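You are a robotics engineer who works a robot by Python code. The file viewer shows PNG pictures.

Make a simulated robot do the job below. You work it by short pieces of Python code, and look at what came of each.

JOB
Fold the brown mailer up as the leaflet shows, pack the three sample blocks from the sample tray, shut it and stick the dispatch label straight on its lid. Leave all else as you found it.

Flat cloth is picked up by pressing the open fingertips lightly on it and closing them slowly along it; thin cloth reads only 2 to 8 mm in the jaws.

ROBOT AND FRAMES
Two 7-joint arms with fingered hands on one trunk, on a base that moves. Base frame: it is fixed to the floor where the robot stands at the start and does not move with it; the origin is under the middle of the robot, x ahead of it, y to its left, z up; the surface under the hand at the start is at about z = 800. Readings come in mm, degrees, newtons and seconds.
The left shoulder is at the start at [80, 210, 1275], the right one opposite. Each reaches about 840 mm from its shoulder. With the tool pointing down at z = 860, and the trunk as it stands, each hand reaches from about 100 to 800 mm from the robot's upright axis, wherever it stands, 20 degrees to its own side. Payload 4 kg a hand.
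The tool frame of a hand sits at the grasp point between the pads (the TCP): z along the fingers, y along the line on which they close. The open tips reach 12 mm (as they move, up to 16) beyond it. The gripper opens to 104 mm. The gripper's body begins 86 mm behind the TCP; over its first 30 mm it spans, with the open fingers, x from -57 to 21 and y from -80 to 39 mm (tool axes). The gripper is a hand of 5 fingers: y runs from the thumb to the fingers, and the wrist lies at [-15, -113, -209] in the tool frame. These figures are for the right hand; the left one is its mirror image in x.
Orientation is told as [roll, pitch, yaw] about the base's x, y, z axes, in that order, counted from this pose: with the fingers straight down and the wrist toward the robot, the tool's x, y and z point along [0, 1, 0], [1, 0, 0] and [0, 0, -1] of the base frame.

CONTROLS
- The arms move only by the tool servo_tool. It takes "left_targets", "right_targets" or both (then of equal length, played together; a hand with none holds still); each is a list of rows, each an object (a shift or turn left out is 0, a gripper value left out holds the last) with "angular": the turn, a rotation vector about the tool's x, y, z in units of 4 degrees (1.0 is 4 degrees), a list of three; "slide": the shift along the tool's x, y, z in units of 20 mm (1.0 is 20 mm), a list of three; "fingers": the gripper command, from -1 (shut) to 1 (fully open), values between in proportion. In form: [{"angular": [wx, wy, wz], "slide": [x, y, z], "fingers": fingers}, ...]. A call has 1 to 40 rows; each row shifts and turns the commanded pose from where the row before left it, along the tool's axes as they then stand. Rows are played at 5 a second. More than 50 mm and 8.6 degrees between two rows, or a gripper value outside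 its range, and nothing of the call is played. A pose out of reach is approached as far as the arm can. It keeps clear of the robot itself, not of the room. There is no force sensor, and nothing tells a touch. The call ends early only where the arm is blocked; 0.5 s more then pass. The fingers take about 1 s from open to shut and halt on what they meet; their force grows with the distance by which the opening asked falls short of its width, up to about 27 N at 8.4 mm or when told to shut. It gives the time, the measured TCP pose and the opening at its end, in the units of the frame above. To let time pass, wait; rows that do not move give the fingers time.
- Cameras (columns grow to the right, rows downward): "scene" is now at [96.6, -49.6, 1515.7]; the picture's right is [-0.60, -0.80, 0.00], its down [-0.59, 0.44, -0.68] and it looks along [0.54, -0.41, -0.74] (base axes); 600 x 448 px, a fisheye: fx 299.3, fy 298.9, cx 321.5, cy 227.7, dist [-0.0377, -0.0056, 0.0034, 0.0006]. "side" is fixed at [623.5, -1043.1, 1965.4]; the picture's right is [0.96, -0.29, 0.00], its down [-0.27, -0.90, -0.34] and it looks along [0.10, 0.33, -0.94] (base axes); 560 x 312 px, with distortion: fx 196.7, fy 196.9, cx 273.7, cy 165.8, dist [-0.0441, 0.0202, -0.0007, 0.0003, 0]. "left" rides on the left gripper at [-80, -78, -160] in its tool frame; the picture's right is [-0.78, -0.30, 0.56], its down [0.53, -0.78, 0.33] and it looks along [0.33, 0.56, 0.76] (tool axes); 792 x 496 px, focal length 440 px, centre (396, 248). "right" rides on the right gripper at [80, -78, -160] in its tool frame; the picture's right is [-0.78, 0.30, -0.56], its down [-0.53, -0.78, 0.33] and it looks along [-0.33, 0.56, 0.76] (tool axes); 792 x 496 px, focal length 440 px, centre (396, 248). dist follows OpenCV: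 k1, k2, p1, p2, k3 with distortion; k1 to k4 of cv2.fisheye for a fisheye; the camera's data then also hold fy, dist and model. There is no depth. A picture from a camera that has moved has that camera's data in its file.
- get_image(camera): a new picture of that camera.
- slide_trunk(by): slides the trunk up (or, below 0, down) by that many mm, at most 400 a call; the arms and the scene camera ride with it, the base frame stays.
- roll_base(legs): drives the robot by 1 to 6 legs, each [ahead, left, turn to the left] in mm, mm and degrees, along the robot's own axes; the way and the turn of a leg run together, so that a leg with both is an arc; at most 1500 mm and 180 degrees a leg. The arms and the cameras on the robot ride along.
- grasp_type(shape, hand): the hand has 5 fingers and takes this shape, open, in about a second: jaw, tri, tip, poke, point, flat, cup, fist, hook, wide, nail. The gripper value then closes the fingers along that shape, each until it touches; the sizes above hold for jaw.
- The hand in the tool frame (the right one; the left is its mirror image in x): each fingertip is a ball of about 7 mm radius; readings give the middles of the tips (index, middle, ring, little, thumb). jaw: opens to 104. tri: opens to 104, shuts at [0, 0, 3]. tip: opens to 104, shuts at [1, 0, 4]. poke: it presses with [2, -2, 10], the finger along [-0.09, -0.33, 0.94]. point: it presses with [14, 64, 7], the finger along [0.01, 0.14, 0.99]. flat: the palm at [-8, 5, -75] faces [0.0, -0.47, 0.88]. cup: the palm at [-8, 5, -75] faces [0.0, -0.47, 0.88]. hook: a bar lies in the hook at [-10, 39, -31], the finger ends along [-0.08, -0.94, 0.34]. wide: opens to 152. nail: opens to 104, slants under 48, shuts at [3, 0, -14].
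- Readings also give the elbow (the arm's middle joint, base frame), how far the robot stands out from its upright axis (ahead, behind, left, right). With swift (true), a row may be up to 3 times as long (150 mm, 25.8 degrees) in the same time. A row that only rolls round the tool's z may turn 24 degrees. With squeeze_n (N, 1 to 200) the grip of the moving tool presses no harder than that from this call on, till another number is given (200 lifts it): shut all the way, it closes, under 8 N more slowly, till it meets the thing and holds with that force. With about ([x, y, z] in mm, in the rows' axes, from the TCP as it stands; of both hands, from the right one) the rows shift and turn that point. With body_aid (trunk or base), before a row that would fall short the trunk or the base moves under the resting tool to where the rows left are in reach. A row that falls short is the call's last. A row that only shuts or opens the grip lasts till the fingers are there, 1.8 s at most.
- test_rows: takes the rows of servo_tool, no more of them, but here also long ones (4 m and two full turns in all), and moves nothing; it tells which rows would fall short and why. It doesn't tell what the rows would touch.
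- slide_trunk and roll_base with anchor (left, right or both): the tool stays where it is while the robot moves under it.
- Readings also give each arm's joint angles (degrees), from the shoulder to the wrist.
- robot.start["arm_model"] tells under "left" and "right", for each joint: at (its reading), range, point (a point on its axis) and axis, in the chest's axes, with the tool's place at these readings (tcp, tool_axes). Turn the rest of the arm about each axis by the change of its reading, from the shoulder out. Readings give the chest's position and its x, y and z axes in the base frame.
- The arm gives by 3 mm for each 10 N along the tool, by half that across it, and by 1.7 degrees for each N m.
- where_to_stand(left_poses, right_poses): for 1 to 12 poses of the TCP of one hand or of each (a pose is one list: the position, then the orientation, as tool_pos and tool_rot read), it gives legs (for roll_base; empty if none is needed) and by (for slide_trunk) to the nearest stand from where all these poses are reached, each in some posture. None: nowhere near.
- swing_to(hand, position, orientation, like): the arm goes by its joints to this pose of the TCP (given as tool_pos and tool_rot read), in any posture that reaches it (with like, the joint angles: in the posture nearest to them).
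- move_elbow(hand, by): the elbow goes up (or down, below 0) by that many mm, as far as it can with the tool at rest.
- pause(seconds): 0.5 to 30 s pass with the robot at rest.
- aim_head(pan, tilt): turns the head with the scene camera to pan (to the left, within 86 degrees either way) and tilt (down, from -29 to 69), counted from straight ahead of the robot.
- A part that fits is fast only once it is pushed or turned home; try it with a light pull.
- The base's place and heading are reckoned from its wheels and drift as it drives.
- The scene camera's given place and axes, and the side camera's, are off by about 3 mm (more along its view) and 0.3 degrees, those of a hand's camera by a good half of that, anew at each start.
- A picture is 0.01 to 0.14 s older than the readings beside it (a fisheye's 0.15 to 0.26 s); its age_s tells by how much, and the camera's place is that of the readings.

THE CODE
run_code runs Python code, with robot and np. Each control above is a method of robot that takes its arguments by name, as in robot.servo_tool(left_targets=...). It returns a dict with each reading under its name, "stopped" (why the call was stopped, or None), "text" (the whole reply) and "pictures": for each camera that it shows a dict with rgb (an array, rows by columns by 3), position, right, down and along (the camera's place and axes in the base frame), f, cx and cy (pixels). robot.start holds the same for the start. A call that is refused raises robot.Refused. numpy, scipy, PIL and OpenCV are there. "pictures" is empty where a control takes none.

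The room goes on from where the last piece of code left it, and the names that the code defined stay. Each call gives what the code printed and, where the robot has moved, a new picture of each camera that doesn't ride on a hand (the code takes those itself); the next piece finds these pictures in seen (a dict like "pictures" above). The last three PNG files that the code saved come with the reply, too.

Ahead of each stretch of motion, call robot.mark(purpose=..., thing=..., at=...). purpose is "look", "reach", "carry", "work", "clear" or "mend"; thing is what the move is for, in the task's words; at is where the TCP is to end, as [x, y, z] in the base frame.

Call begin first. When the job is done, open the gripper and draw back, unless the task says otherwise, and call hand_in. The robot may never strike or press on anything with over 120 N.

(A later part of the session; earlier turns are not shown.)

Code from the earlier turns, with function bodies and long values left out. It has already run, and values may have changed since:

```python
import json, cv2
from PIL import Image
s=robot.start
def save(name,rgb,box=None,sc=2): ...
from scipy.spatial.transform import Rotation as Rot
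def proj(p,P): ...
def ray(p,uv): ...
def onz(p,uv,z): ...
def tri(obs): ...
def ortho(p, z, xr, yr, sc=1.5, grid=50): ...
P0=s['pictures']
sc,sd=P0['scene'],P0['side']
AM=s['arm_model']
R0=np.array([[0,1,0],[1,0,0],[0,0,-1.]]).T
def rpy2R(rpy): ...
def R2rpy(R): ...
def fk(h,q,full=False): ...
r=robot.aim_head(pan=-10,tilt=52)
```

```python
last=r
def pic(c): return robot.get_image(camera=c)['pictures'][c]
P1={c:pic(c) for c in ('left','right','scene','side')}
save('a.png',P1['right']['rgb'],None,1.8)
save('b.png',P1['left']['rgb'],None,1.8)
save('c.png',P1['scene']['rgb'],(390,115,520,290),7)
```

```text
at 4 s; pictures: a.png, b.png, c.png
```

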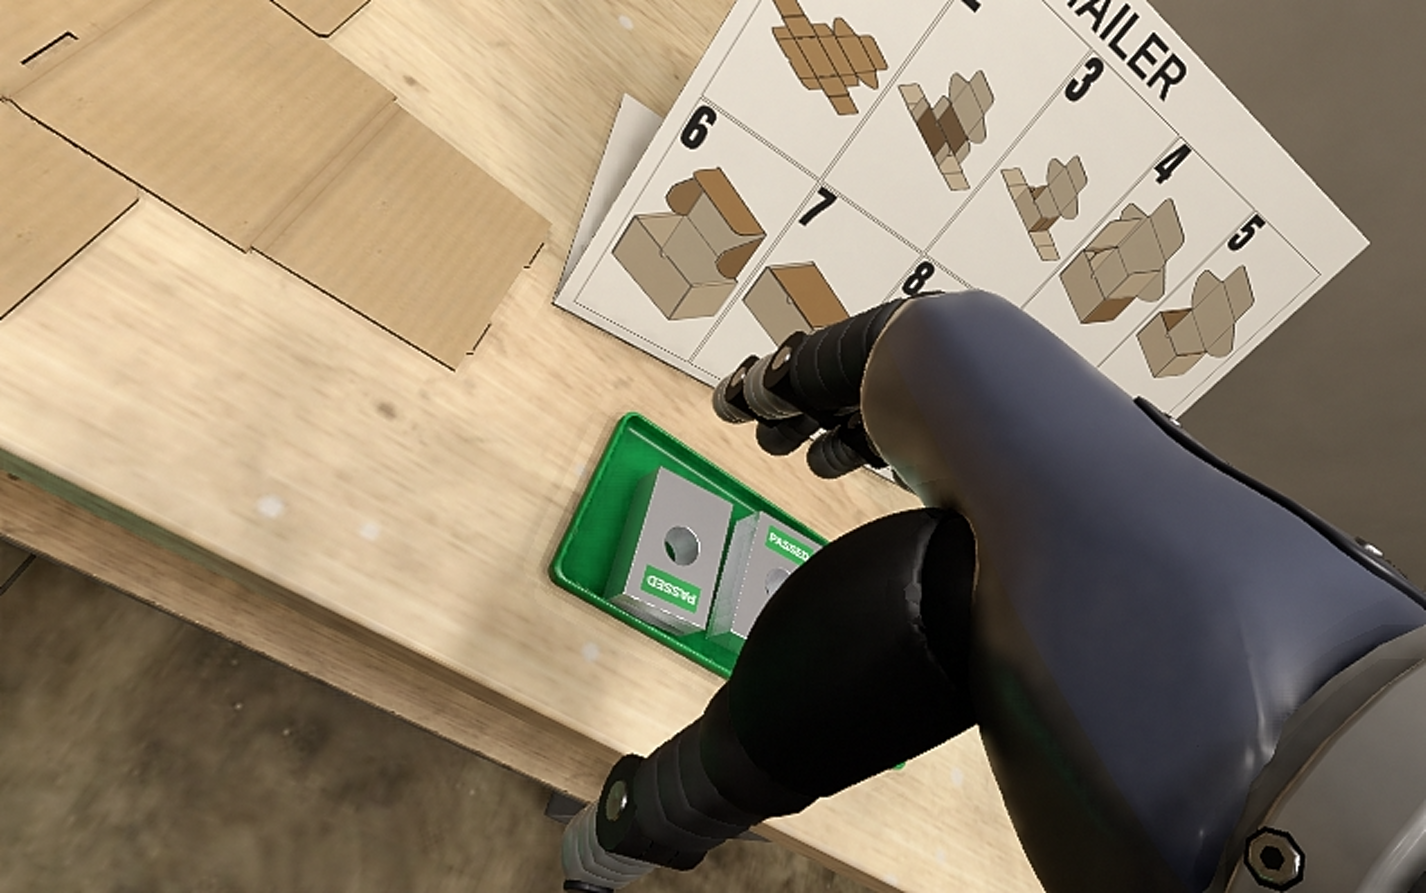

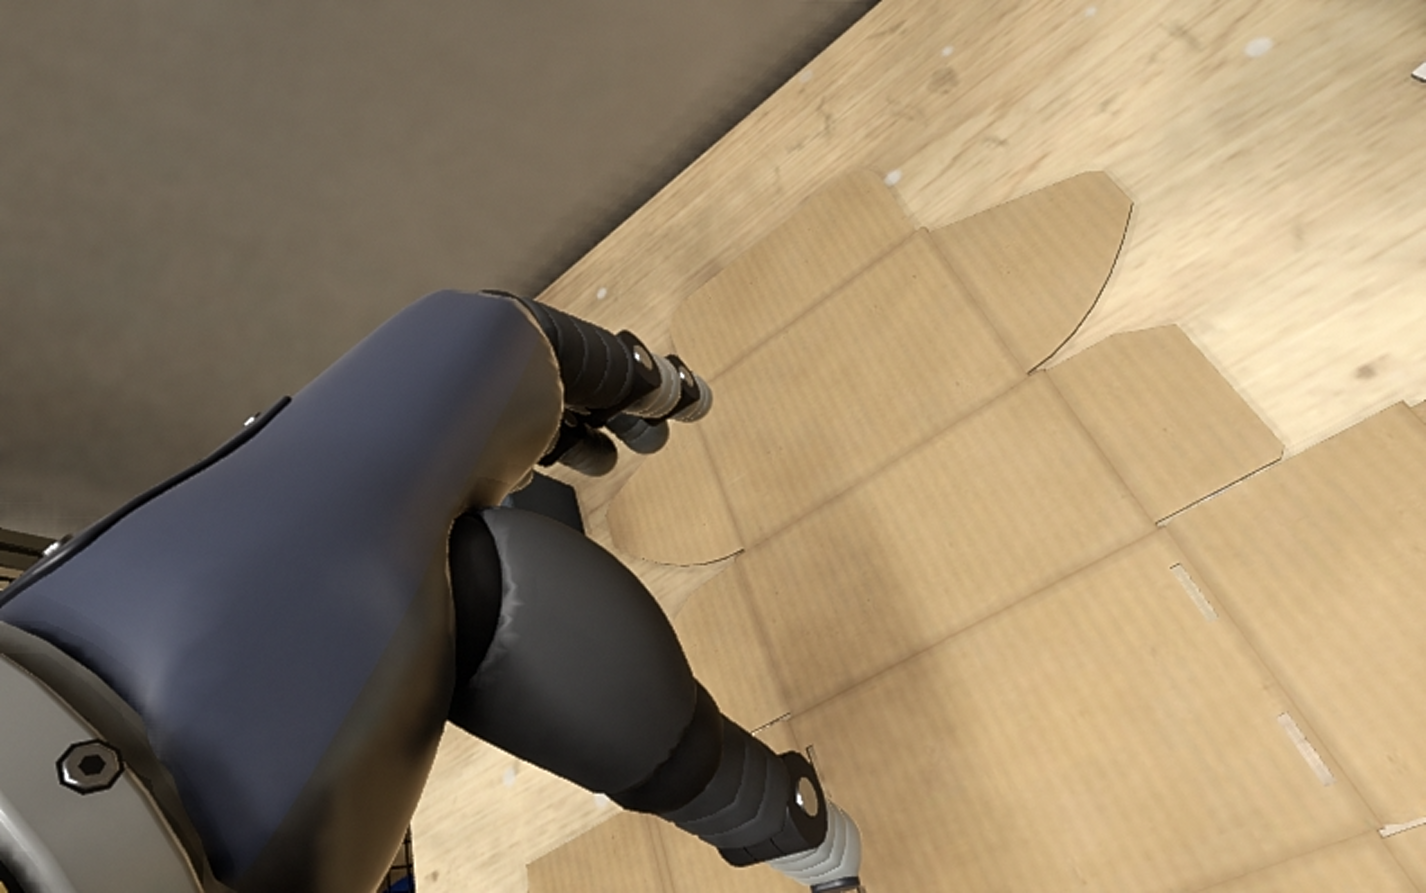

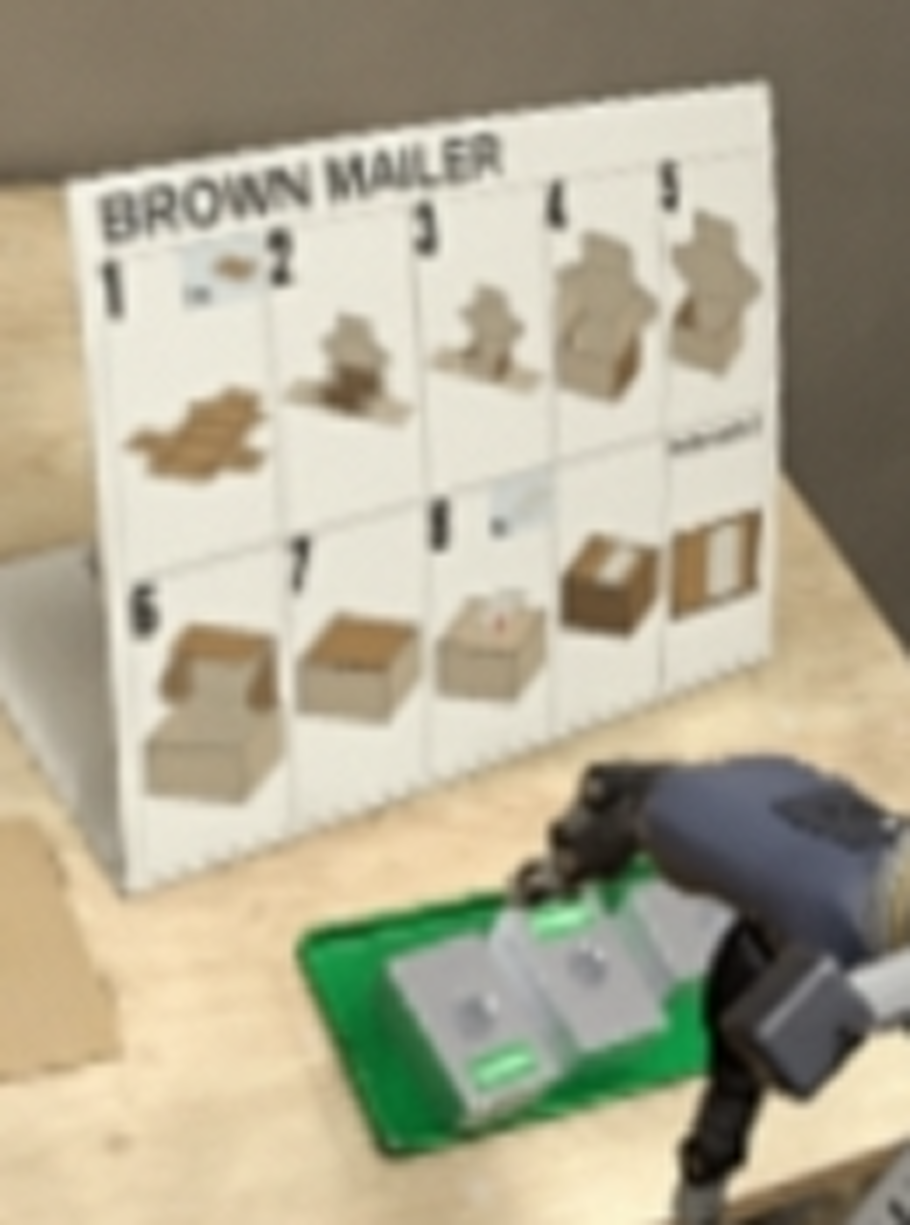

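```python
TL=np.array([530.1,-849.3,1071.3]); TR=np.array([424.9,-1247.2,1073]); BR=np.array([281.6,-1212.5,817.3])
def plane_view(p,O,ex,ey,W,H,sc):
    X,Y=np.meshgrid((np.arange(int(W*sc))+.5)/sc,(np.arange(int(H*sc))+.5)/sc)
    uv=proj(p,O+X[...,None]*ex+Y[...,None]*ey).astype(np.float32)
    return cv2.remap(p['rgb'],uv[...,0],uv[...,1],cv2.INTER_CUBIC)
lex=(TR-TL)/np.linalg.norm(TR-TL); ley=(BR-TR)/np.linalg.norm(BR-TR)
def leaf(p,sc=3.5): return plane_view(p,TL-15*lex-15*ley,lex,ley,450,330,sc)
Image.fromarray(leaf(P1['right'])).save('a.png')
# work frame M
MO=np.array([510.,-485.,0]); MA=-24.5
def setM(o,a):
    global MO,MA,RM
    MO=np.array([o[0],o[1],0.]); MA=a; RM=Rot.from_euler('z',a,degrees=True).as_matrix()
setM(MO,MA)
def m2b(P): return np.asarray(P,float)@RM.T+MO
def b2m(P): return (np.asarray(P,float)-MO)@RM
def pm(p):
    q=dict(p); q['position']=b2m(p['position'])
    for k in ('right','down','along'): q[k]=np.array(p[k])@RM
    return q
Image.fromarray(ortho(pm(P1['left']),802,(-200,400),(-350,350),2,50)).save('b.png')
Image.fromarray(ortho(pm(P0['right']),802,(-200,400),(-350,350),2,50)).save('c.png')
```

```text
at 4 s; pictures: a.png, b.png, c.png
```

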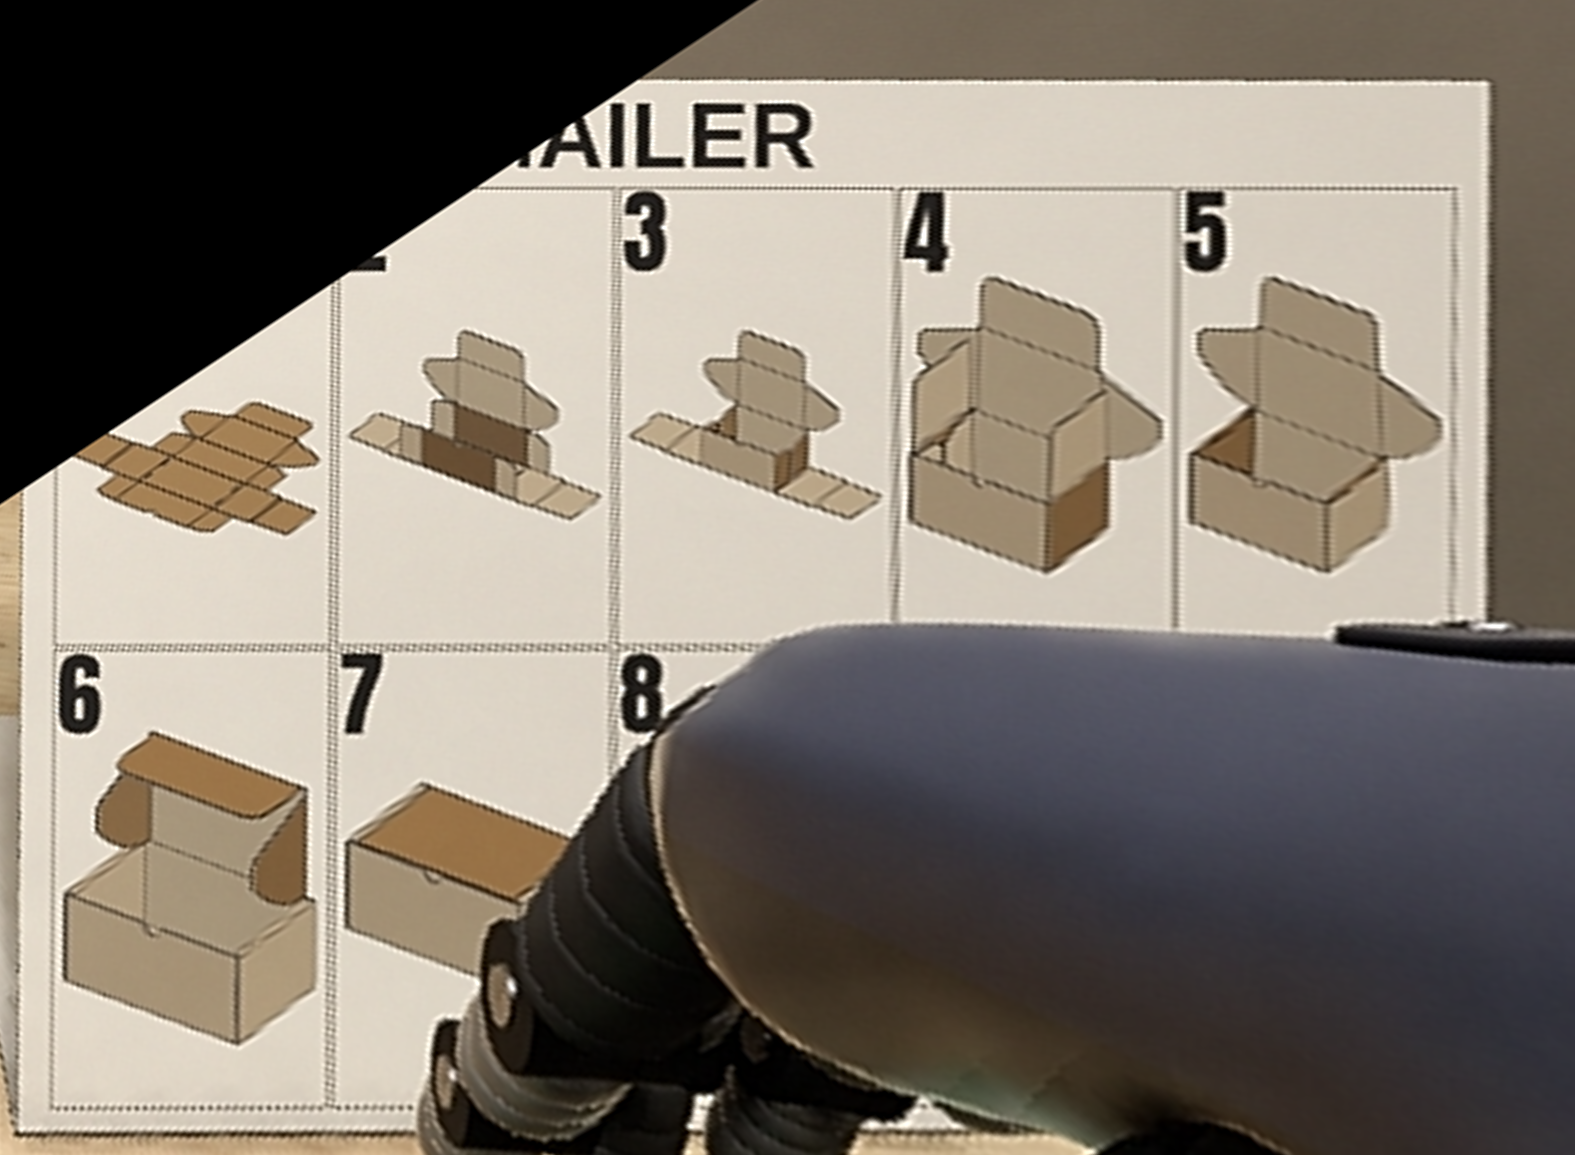

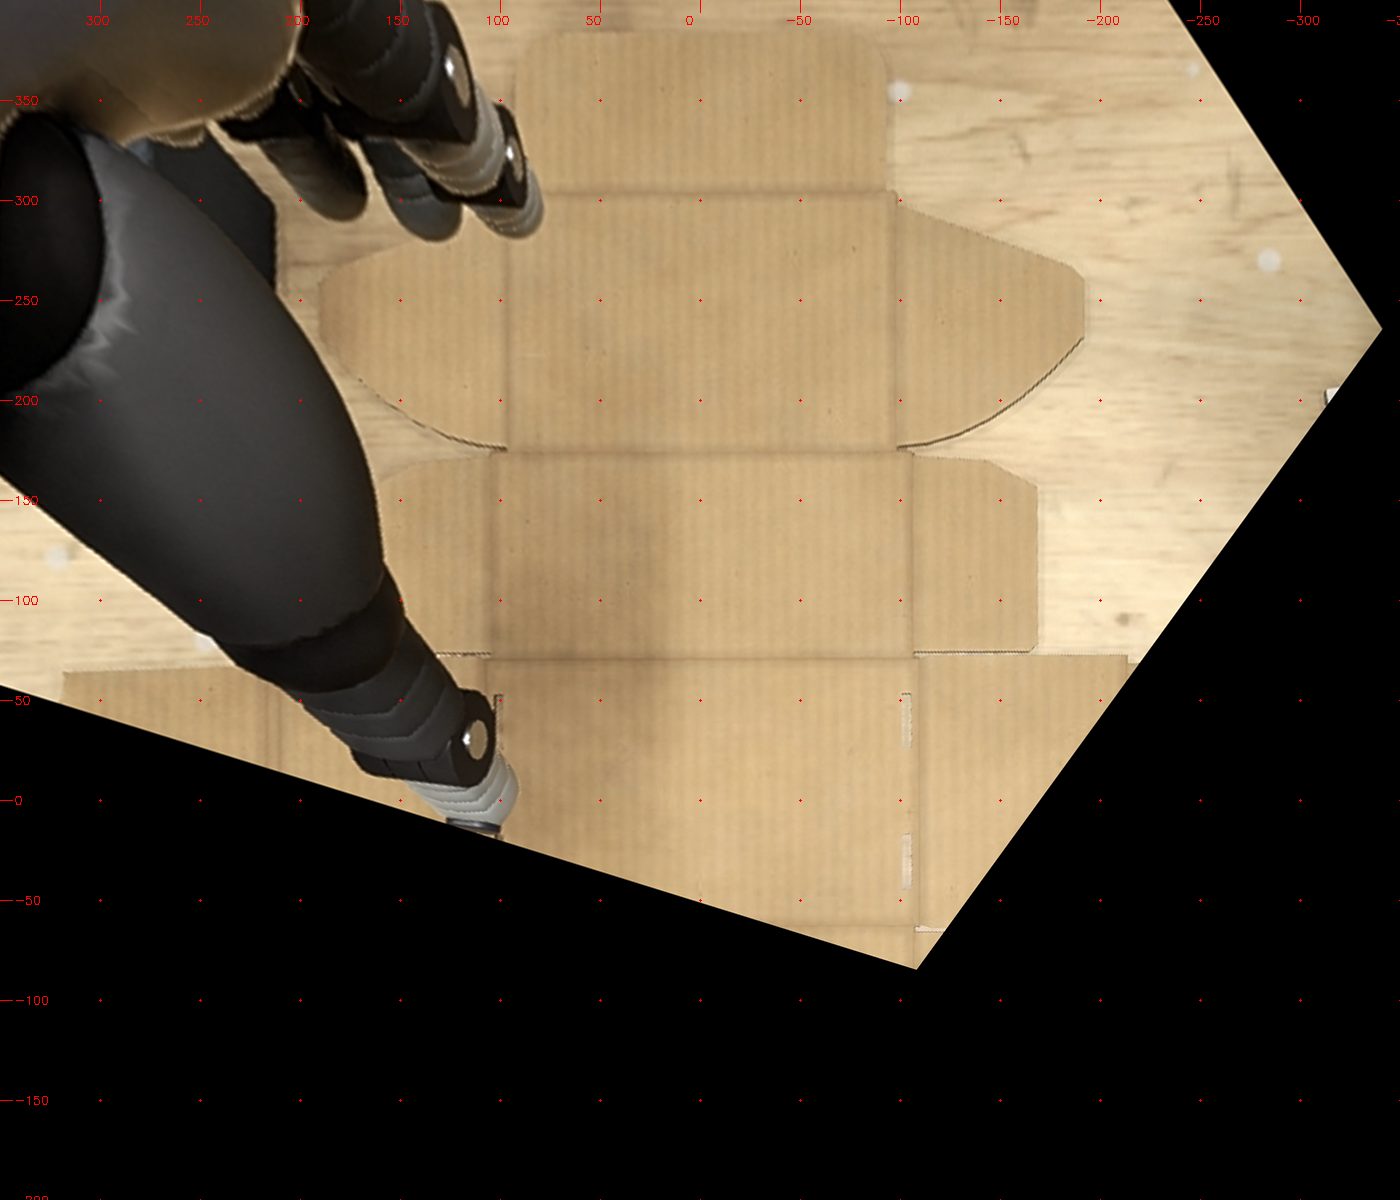

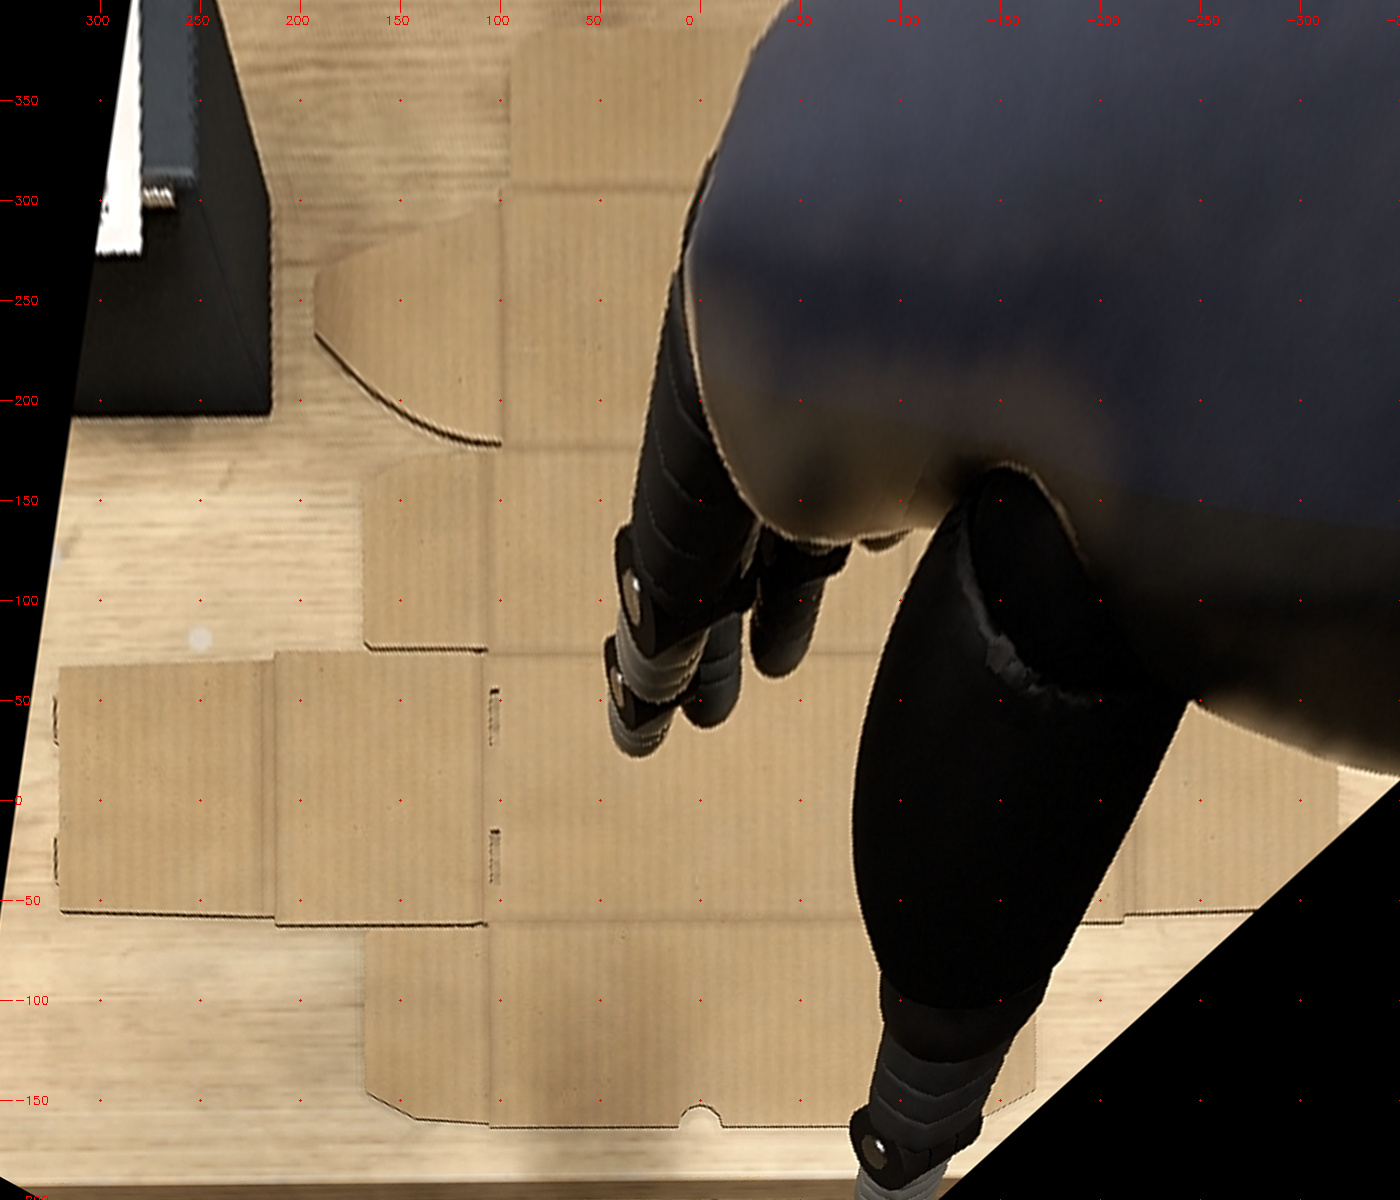

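```python
setM(m2b([5.5,0,0]),-24.5)
def Rm(rpy): return rpy2R(rpy)            # orientation in the M frame
def meas(h,r=None):
    r=r or last
    return b2m(r[h+'_tool_pos']), RM.T@rpy2R(r[h+'_tool_rot'])
def chest(r=None):
    r=r or last
    return b2m(r['chest position']), RM.T@np.array(r['chest axes']).T
def ik(h,P,R,q0,ch=None,it=60):
    cp,cR=ch or chest(); Pc=cR.T@(np.array(P)-cp); Rc=cR.T@R
    lo,hi=np.array(AM[h]['range']).T; q=np.array(q0,float)
    for _ in range(it):
        p,r_,pts,axs=fk(h,q,True)
        e=np.r_[(Pc-p)/300,Rot.from_matrix(Rc@r_.T).as_rotvec()]
        if np.linalg.norm(e)<1e-3: break
        J=np.vstack([np.cross(axs,p-pts).T/300,axs.T])
        w=np.ones(7)
        for _ in range(2):
            Jw=J*w; dq=w*(Jw.T@np.linalg.solve(Jw@Jw.T+1e-3*np.eye(6),e))
            w=np.where(((q<=lo+1e-6)&(dq<0))|((q>=hi-1e-6)&(dq>0)),0,w)
        dq=np.degrees(dq); dq*=min(1,15/np.abs(dq).max()); q=np.clip(q+dq,lo,hi)
    p,r_=fk(h,q)
    return q,np.linalg.norm(Pc-p),np.degrees(np.linalg.norm(Rot.from_matrix(Rc@r_.T).as_rotvec()))
cmd={h:meas(h) for h in ('left','right')}; grip={'left':1.0,'right':1.0}
def interp(a,b,n,ease=False):
    rv=Rot.from_matrix(a[1].T@b[1]).as_rotvec()
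    ts=np.arange(1,n+1)/n
    return [(a[0]+(np.array(b[0])-a[0])*t, a[1]@Rot.from_rotvec(rv*t).as_matrix(), a[2]+(b[2]-a[2])*t) for t in ts]
def nsteps(a,b,v,w):
    d=np.linalg.norm(np.array(b[0])-a[0]); an=np.degrees(np.linalg.norm(Rot.from_matrix(a[1].T@b[1]).as_rotvec()))
    return max(1,int(np.ceil(d/v-1e-6)),int(np.ceil(an/w-1e-6)))
def path(h,wps,start=None):
    # wps: (P,R or None,grip or None,speed mm/row[,min rows])
    a=start or (cmd[h][0],cmd[h][1],grip[h]); out=[]
    for w in wps:
        b=(a[0] if w[0] is None else np.array(w[0],float), a[1] if w[1] is None else w[1], a[2] if w[2] is None else w[2])
        n=max(nsteps(a,b,w[3],8.0),w[4] if len(w)>4 else 1); out+=interp(a,b,n); a=b
    return out
def torows(a,poses):
    P,R=a; rows=[]
    for p,r_,g in poses:
        rows.append({'slide':(R.T@(p-P)/20).tolist(),'angular':(np.degrees(Rot.from_matrix(R.T@r_).as_rotvec())/4).tolist(),'fingers':float(np.clip(g,-1,1))}); P,R=p,r_
    return rows
def pad(L,Rr):
    d={}
    if L: d['left']=list(L)
    if Rr: d['right']=list(Rr)
    n=max(len(v) for v in d.values())
    for v in d.values(): v+= [v[-1]]*(n-len(v))
    return d,n
def test(L=None,Rr=None):
    d,n=pad(L,Rr); st=int(np.ceil(n/40))
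    kw={h+'_targets':torows(cmd[h],(v[::-1][::st])[::-1]) for h,v in d.items()}
    print(robot.test_rows(**kw)['text'])
def status():
    for h in ('left','right'):
        P,R=meas(h); 
        print(h,'pos',P.round(1),'rpy',R2rpy(R).round(1),'err',(P-cmd[h][0]).round(1),np.degrees(Rot.from_matrix(R@cmd[h][1].T).as_rotvec()).round(1),'w',last[h+'_grip_width'],last[h+'_shape'],'q',np.round(last[h+'_joint angles']).astype(int))
def go(L=None,Rr=None,quiet=False,**kw):
    global last
    d,n=pad(L,Rr)
    for i in range(0,n,40):
        args={h+'_targets':torows(cmd[h],v[i:i+40]) for h,v in d.items()}
        last=robot.servo_tool(**args,**kw)
        for h,v in d.items():
            e=v[i:i+40][-1]; cmd[h]=(e[0],e[1]); grip[h]=e[2]
        if last['stopped']:
            print('STOPPED',last['stopped']); status()
            for h in d: cmd[h]=meas(h)
            return False
    if not quiet: status()
    return True
def mark(purpose,thing,P): robot.mark(purpose=purpose,thing=thing,at=[round(float(x),1) for x in m2b(P)])
status(); print(chest())
CAM={}
for h in ('left','right'):
    P,R=meas(h); q=pm(P1[h]); CAM[h]={'position':R.T@(q['position']-P),**{k:R.T@q[k] for k in ('right','down','along')}}
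def camat(h,P,R):
    c=CAM[h]; return {'position':P+R@c['position'],'right':R@c['right'],'down':R@c['down'],'along':R@c['along'],'f':440.4,'cx':396,'cy':248}
hm=np.zeros((496,792),np.uint8)
cv2.fillPoly(hm,[np.array([[390,215],[420,190],[500,155],[560,155],[792,325],[792,496],[305,496],[335,415],[420,310],[440,270]])],1)
free=cv2.distanceTransform(np.pad(1-hm,1),cv2.DIST_L2,3)[1:-1,1:-1]
pts=np.array([b2m(TL+a*lex+b*ley) for a,b in [(10,35),(90,35),(90,90),(10,160),(175,170),(250,170),(410,170),(410,280),(175,280),(330,280)]])
best=[]
rng=np.random.default_rng(0)
for i in range(40000):
    P=np.array([rng.uniform(-220,-40),rng.uniform(-560,-200),rng.uniform(930,1150)]); rpy=[rng.uniform(-30,30),rng.uniform(-50,10),rng.uniform(-70,10)]
    R=Rm(rpy); c=camat('right',P,R); uv=proj(c,pts)
    if (uv<0).any() or (uv[:,0]>791).any() or (uv[:,1]>495).any(): continue
    m=free[uv[:,1].astype(int),uv[:,0].astype(int)].min()
    if m<6: continue
    ar=lambda a,b,c_: abs(np.cross(b-a,c_-a))
    res=min(np.sqrt(ar(uv[0],uv[1],uv[2])/(80*55)),np.sqrt(ar(uv[5],uv[6],uv[7])/(160*110)))
    best.append((res,P.round(),np.round(rpy)))
best.sort(key=lambda x:-x[0])
for b in best[:15]:
    print(b, ik('right',b[1],Rm(b[2]),last['right_joint angles'])[1:])
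```

```text
left pos [  30.3   -9.9 1052.8] rpy [0.2 0.1 0.4] err [0. 0. 0.] [0. 0. 0.] w 103.8 jaw q [-26  46  -6  84 -14 -98  25]
right pos [-199.5 -388.1 1015.4] rpy [0.1 0.2 0.4] err [0. 0. 0.] [0. 0. 0.] w 103.4 jaw q [  50   15    7  126   32 -115  -37]
(array([-5.24780443e+02, -1.14520343e+00,  1.27540000e+03]), array([[ 0.99994801, -0.00744173,  0.00211139],
       [ 0.00744173,  0.99994801, -0.00101589],
       [-0.0021    ,  0.001     ,  1.        ]]))
(np.float64(0.7629499788078307), array([-106., -525., 1131.]), array([-15., -31.,   5.])) (np.float64(0.06102620147611754), np.float64(0.010424276545193793))
(np.float64(0.7398613011114256), array([-187., -530., 1037.]), array([-21., -48.,   8.])) (np.float64(0.021856134888771882), np.float64(0.0012898205954030267))
(np.float64(0.7387577398685689), array([-191., -511., 1093.]), array([-19., -47.,   9.])) (np.float64(0.0008182568149465074), np.float64(8.421154157928754e-05))
(np.float64(0.7279149937388983), array([-181., -559., 1075.]), array([  4., -37., -11.])) (np.float64(0.0034956760623989485), np.float64(0.0005601997317476008))
(np.float64(0.7091141772371831), array([-218., -545., 1109.]), array([-11., -43.,  -0.])) (np.float64(0.05871401297832292), np.float64(0.0052404680118811435))
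(np.float64(0.7070410170015176), array([-193., -529., 1070.]), array([ -3., -44.,  -9.])) (np.float64(0.042680919909173796), np.float64(0.006422092204947666))
(np.float64(0.7035824283975375), array([-178., -496., 1148.]), array([ 27.,   9., -41.])) (np.float64(0.04106750425287689), np.float64(0.0059464207451663705))
(np.float64(0.7028418578594664), array([-211., -505., 1110.]), array([-21., -45.,   5.])) (np.float64(0.1816415242543337), np.float64(0.018380811342847324))
(np.float64(0.6984424047624466), array([-160., -511., 1104.]), array([ -9., -37.,  -6.])) (np.float64(0.12421507566345856), np.float64(0.03378999358609605))
(np.float64(0.6976916844202403), array([-160., -465., 1138.]), array([-30., -38.,   9.])) (np.float64(0.008932988739380216), np.float64(0.0018979329544332748))
(np.float64(0.6970025690606458), array([-191., -534., 1138.]), array([-18., -33.,   5.])) (np.float64(0.0007757041309633077), np.float64(0.00010909573957765457))
(np.float64(0.6928463439050152), array([-124., -449., 1123.]), array([-30., -35.,   9.])) (np.float64(0.030996903393274895), np.float64(0.005862018097383777))
(np.float64(0.6927632443509492), array([-106., -391., 1085.]), array([ 29.,   8., -57.])) (np.float64(0.003642325852144298), np.float64(0.000548165223038691))
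(np.float64(0.692235437113687), array([-170., -553., 1131.]), array([ 13., -28., -21.])) (np.float64(0.00036924917074972495), np.float64(5.128846556960746e-05))
(np.float64(0.6891376040966866), array([ -74., -433., 1121.]), array([-27., -36.,   3.])) (np.float64(0.0014980901943239839), np.float64(0.0003210152248264117))
at 4 s; pictures: none, as the robot has not moved
```

```python
P,R=cmd['right']
c=[b for b in best if b[0]>0.62]
c.sort(key=lambda b: np.linalg.norm(b[1]-P)/35+np.linalg.norm(b[2])/8)
print(c[:5])
b=c[0]
pth=path('right',[(b[1],Rm(b[2]),None,35)])
test(None,pth)
mark('look','leaflet',b[1])
go(None,pth)
p=pic('right'); P2=p
Image.fromarray(leaf(p)).save('a.png'); save('b.png',p['rgb'],None,1.8)
```

```text
[(np.float64(0.6377945402963962), array([-158., -494., 1129.]), array([ -3., -22., -10.])), (np.float64(0.6216490743161228), array([-201., -466., 1065.]), array([-10., -39.,  -8.])), (np.float64(0.6266262805245809), array([-184., -466., 1045.]), array([  9., -36., -26.])), (np.float64(0.6346281107627472), array([-115., -451., 1115.]), array([-26., -17.,   8.])), (np.float64(0.6270013387629996), array([-174., -446., 1052.]), array([-16., -46., -10.]))]
every row is in reach
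right fingertips at the last pose, as now bent (base frame): [[214.0, -895.0, 1149.0], [205.0, -910.0, 1150.0], [194.0, -922.0, 1154.0], [178.0, -929.0, 1172.0], [121.0, -838.0, 1106.0]]
left pos [  30.3   -9.9 1052.7] rpy [0.2 0.1 0.4] err [ 0.   0.  -0.1] [0. 0. 0.] w 103.8 jaw q [-26  46  -6  84 -14 -98  25]
right pos [-160.4 -493.5 1129.1] rpy [ -2.8 -22.4 -10. ] err [-2.4  0.5  0.1] [ 0.1 -0.4  0.1] w 103.4 jaw q [  55   33   16  118   41 -107  -33]
at 6 s; pictures: scene, side, a.png, b.png
```

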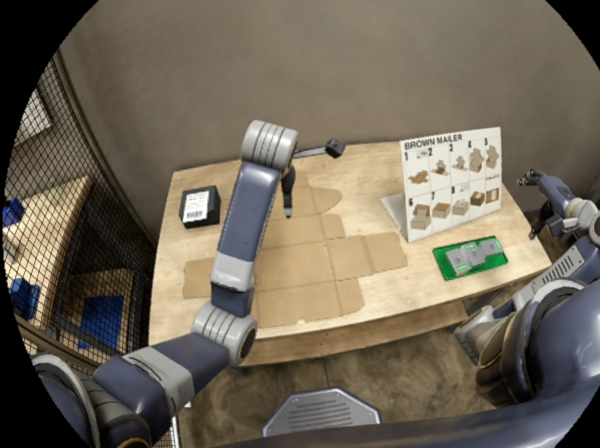

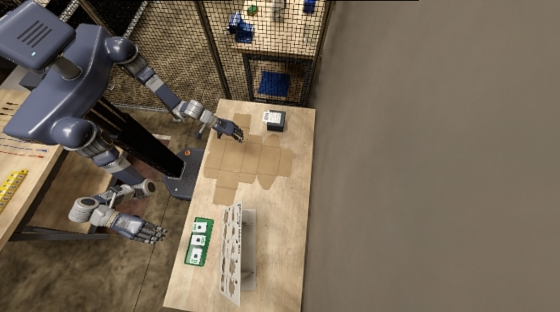

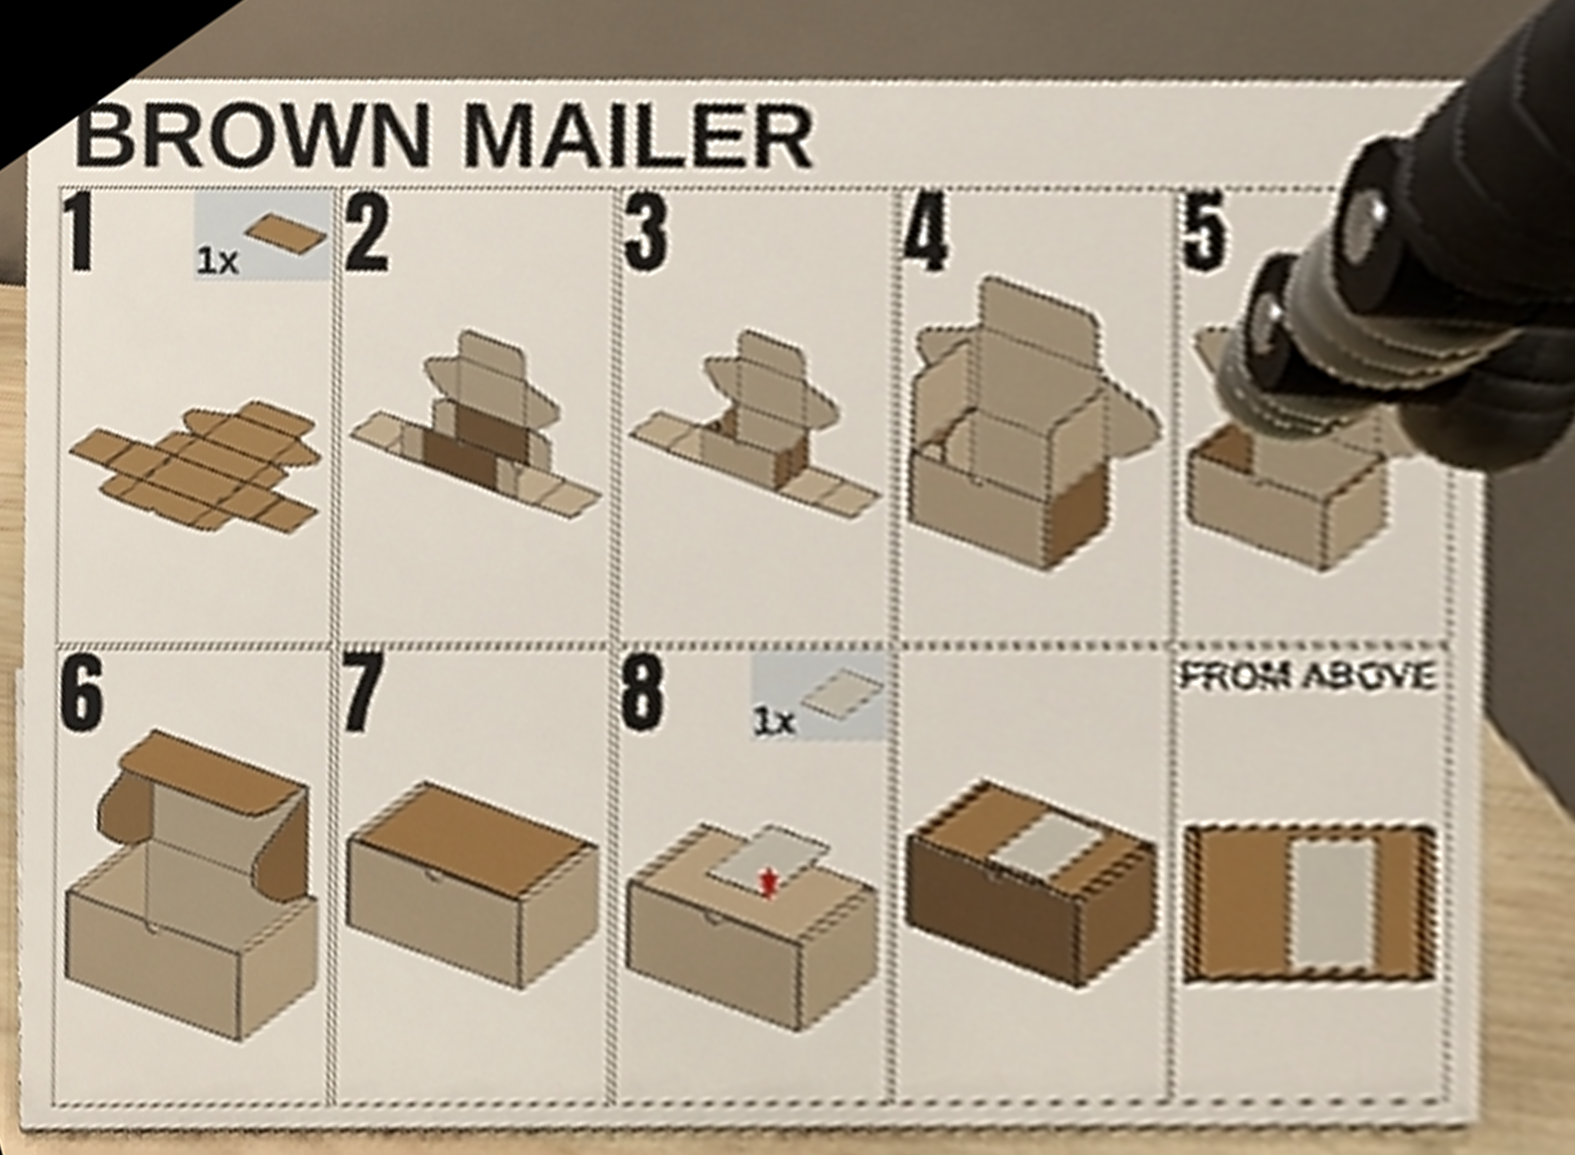

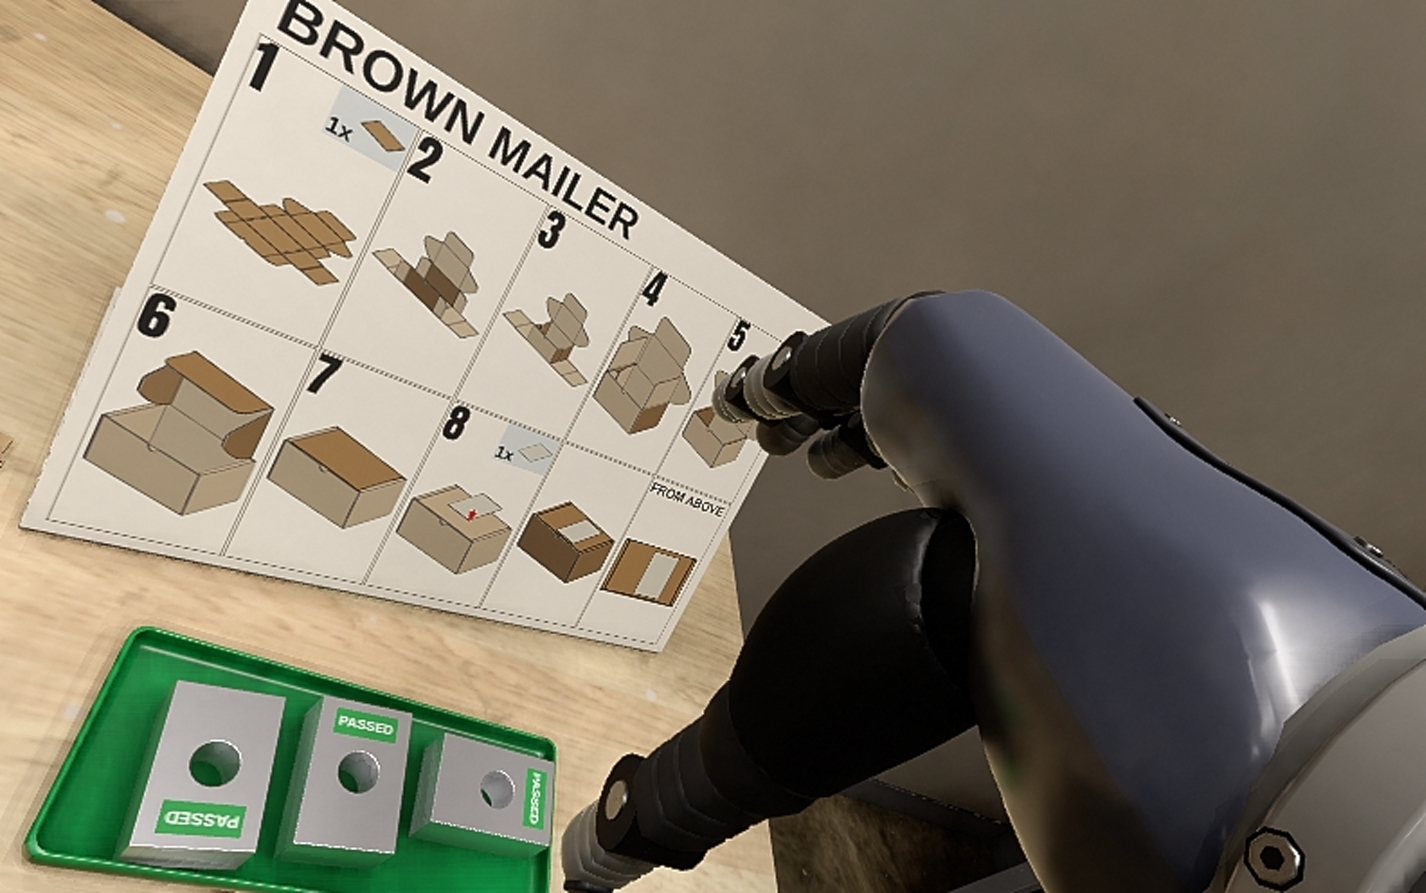

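```python
a=cv2.resize(P1['left']['rgb'][400:496,390:510],None,fx=7,fy=7,interpolation=cv2.INTER_CUBIC)
b=cv2.resize(P1['left']['rgb'][170:266,300:420],None,fx=7,fy=7,interpolation=cv2.INTER_CUBIC)
im=np.hstack([a,b]); im=(255*(im/255.)**0.6).astype(np.uint8); Image.fromarray(im).save('a.png')
l,rr=pm(P1['left']),pm(P1['right'])
A=ortho(l,802,(-90,120),(-260,-60),4,50); B=ortho(rr,802,(-90,120),(-260,-60),4,50)
Image.fromarray(np.hstack([A,B])).save('b.png')
scn=pm(seen['scene']); sdn=pm(seen['side'])
Image.fromarray(np.hstack([ortho(scn,0,(-700,700),(0,900),0.7,100),ortho(sdn,0,(-700,700),(0,900),0.7,100)])).save('c.png')
print(b2m(TL),b2m(TR),b2m(BR),b2m(BR+TL-TR))
```

```text
[ 163.86296984 -323.1635568  1071.3       ] [ 233.1414854  -728.86287561 1073.        ] [  88.35417976 -756.71276119  817.3       ] [  19.07566421 -351.01344238  815.6       ]
at 6 s; pictures: a.png, b.png, c.png
```

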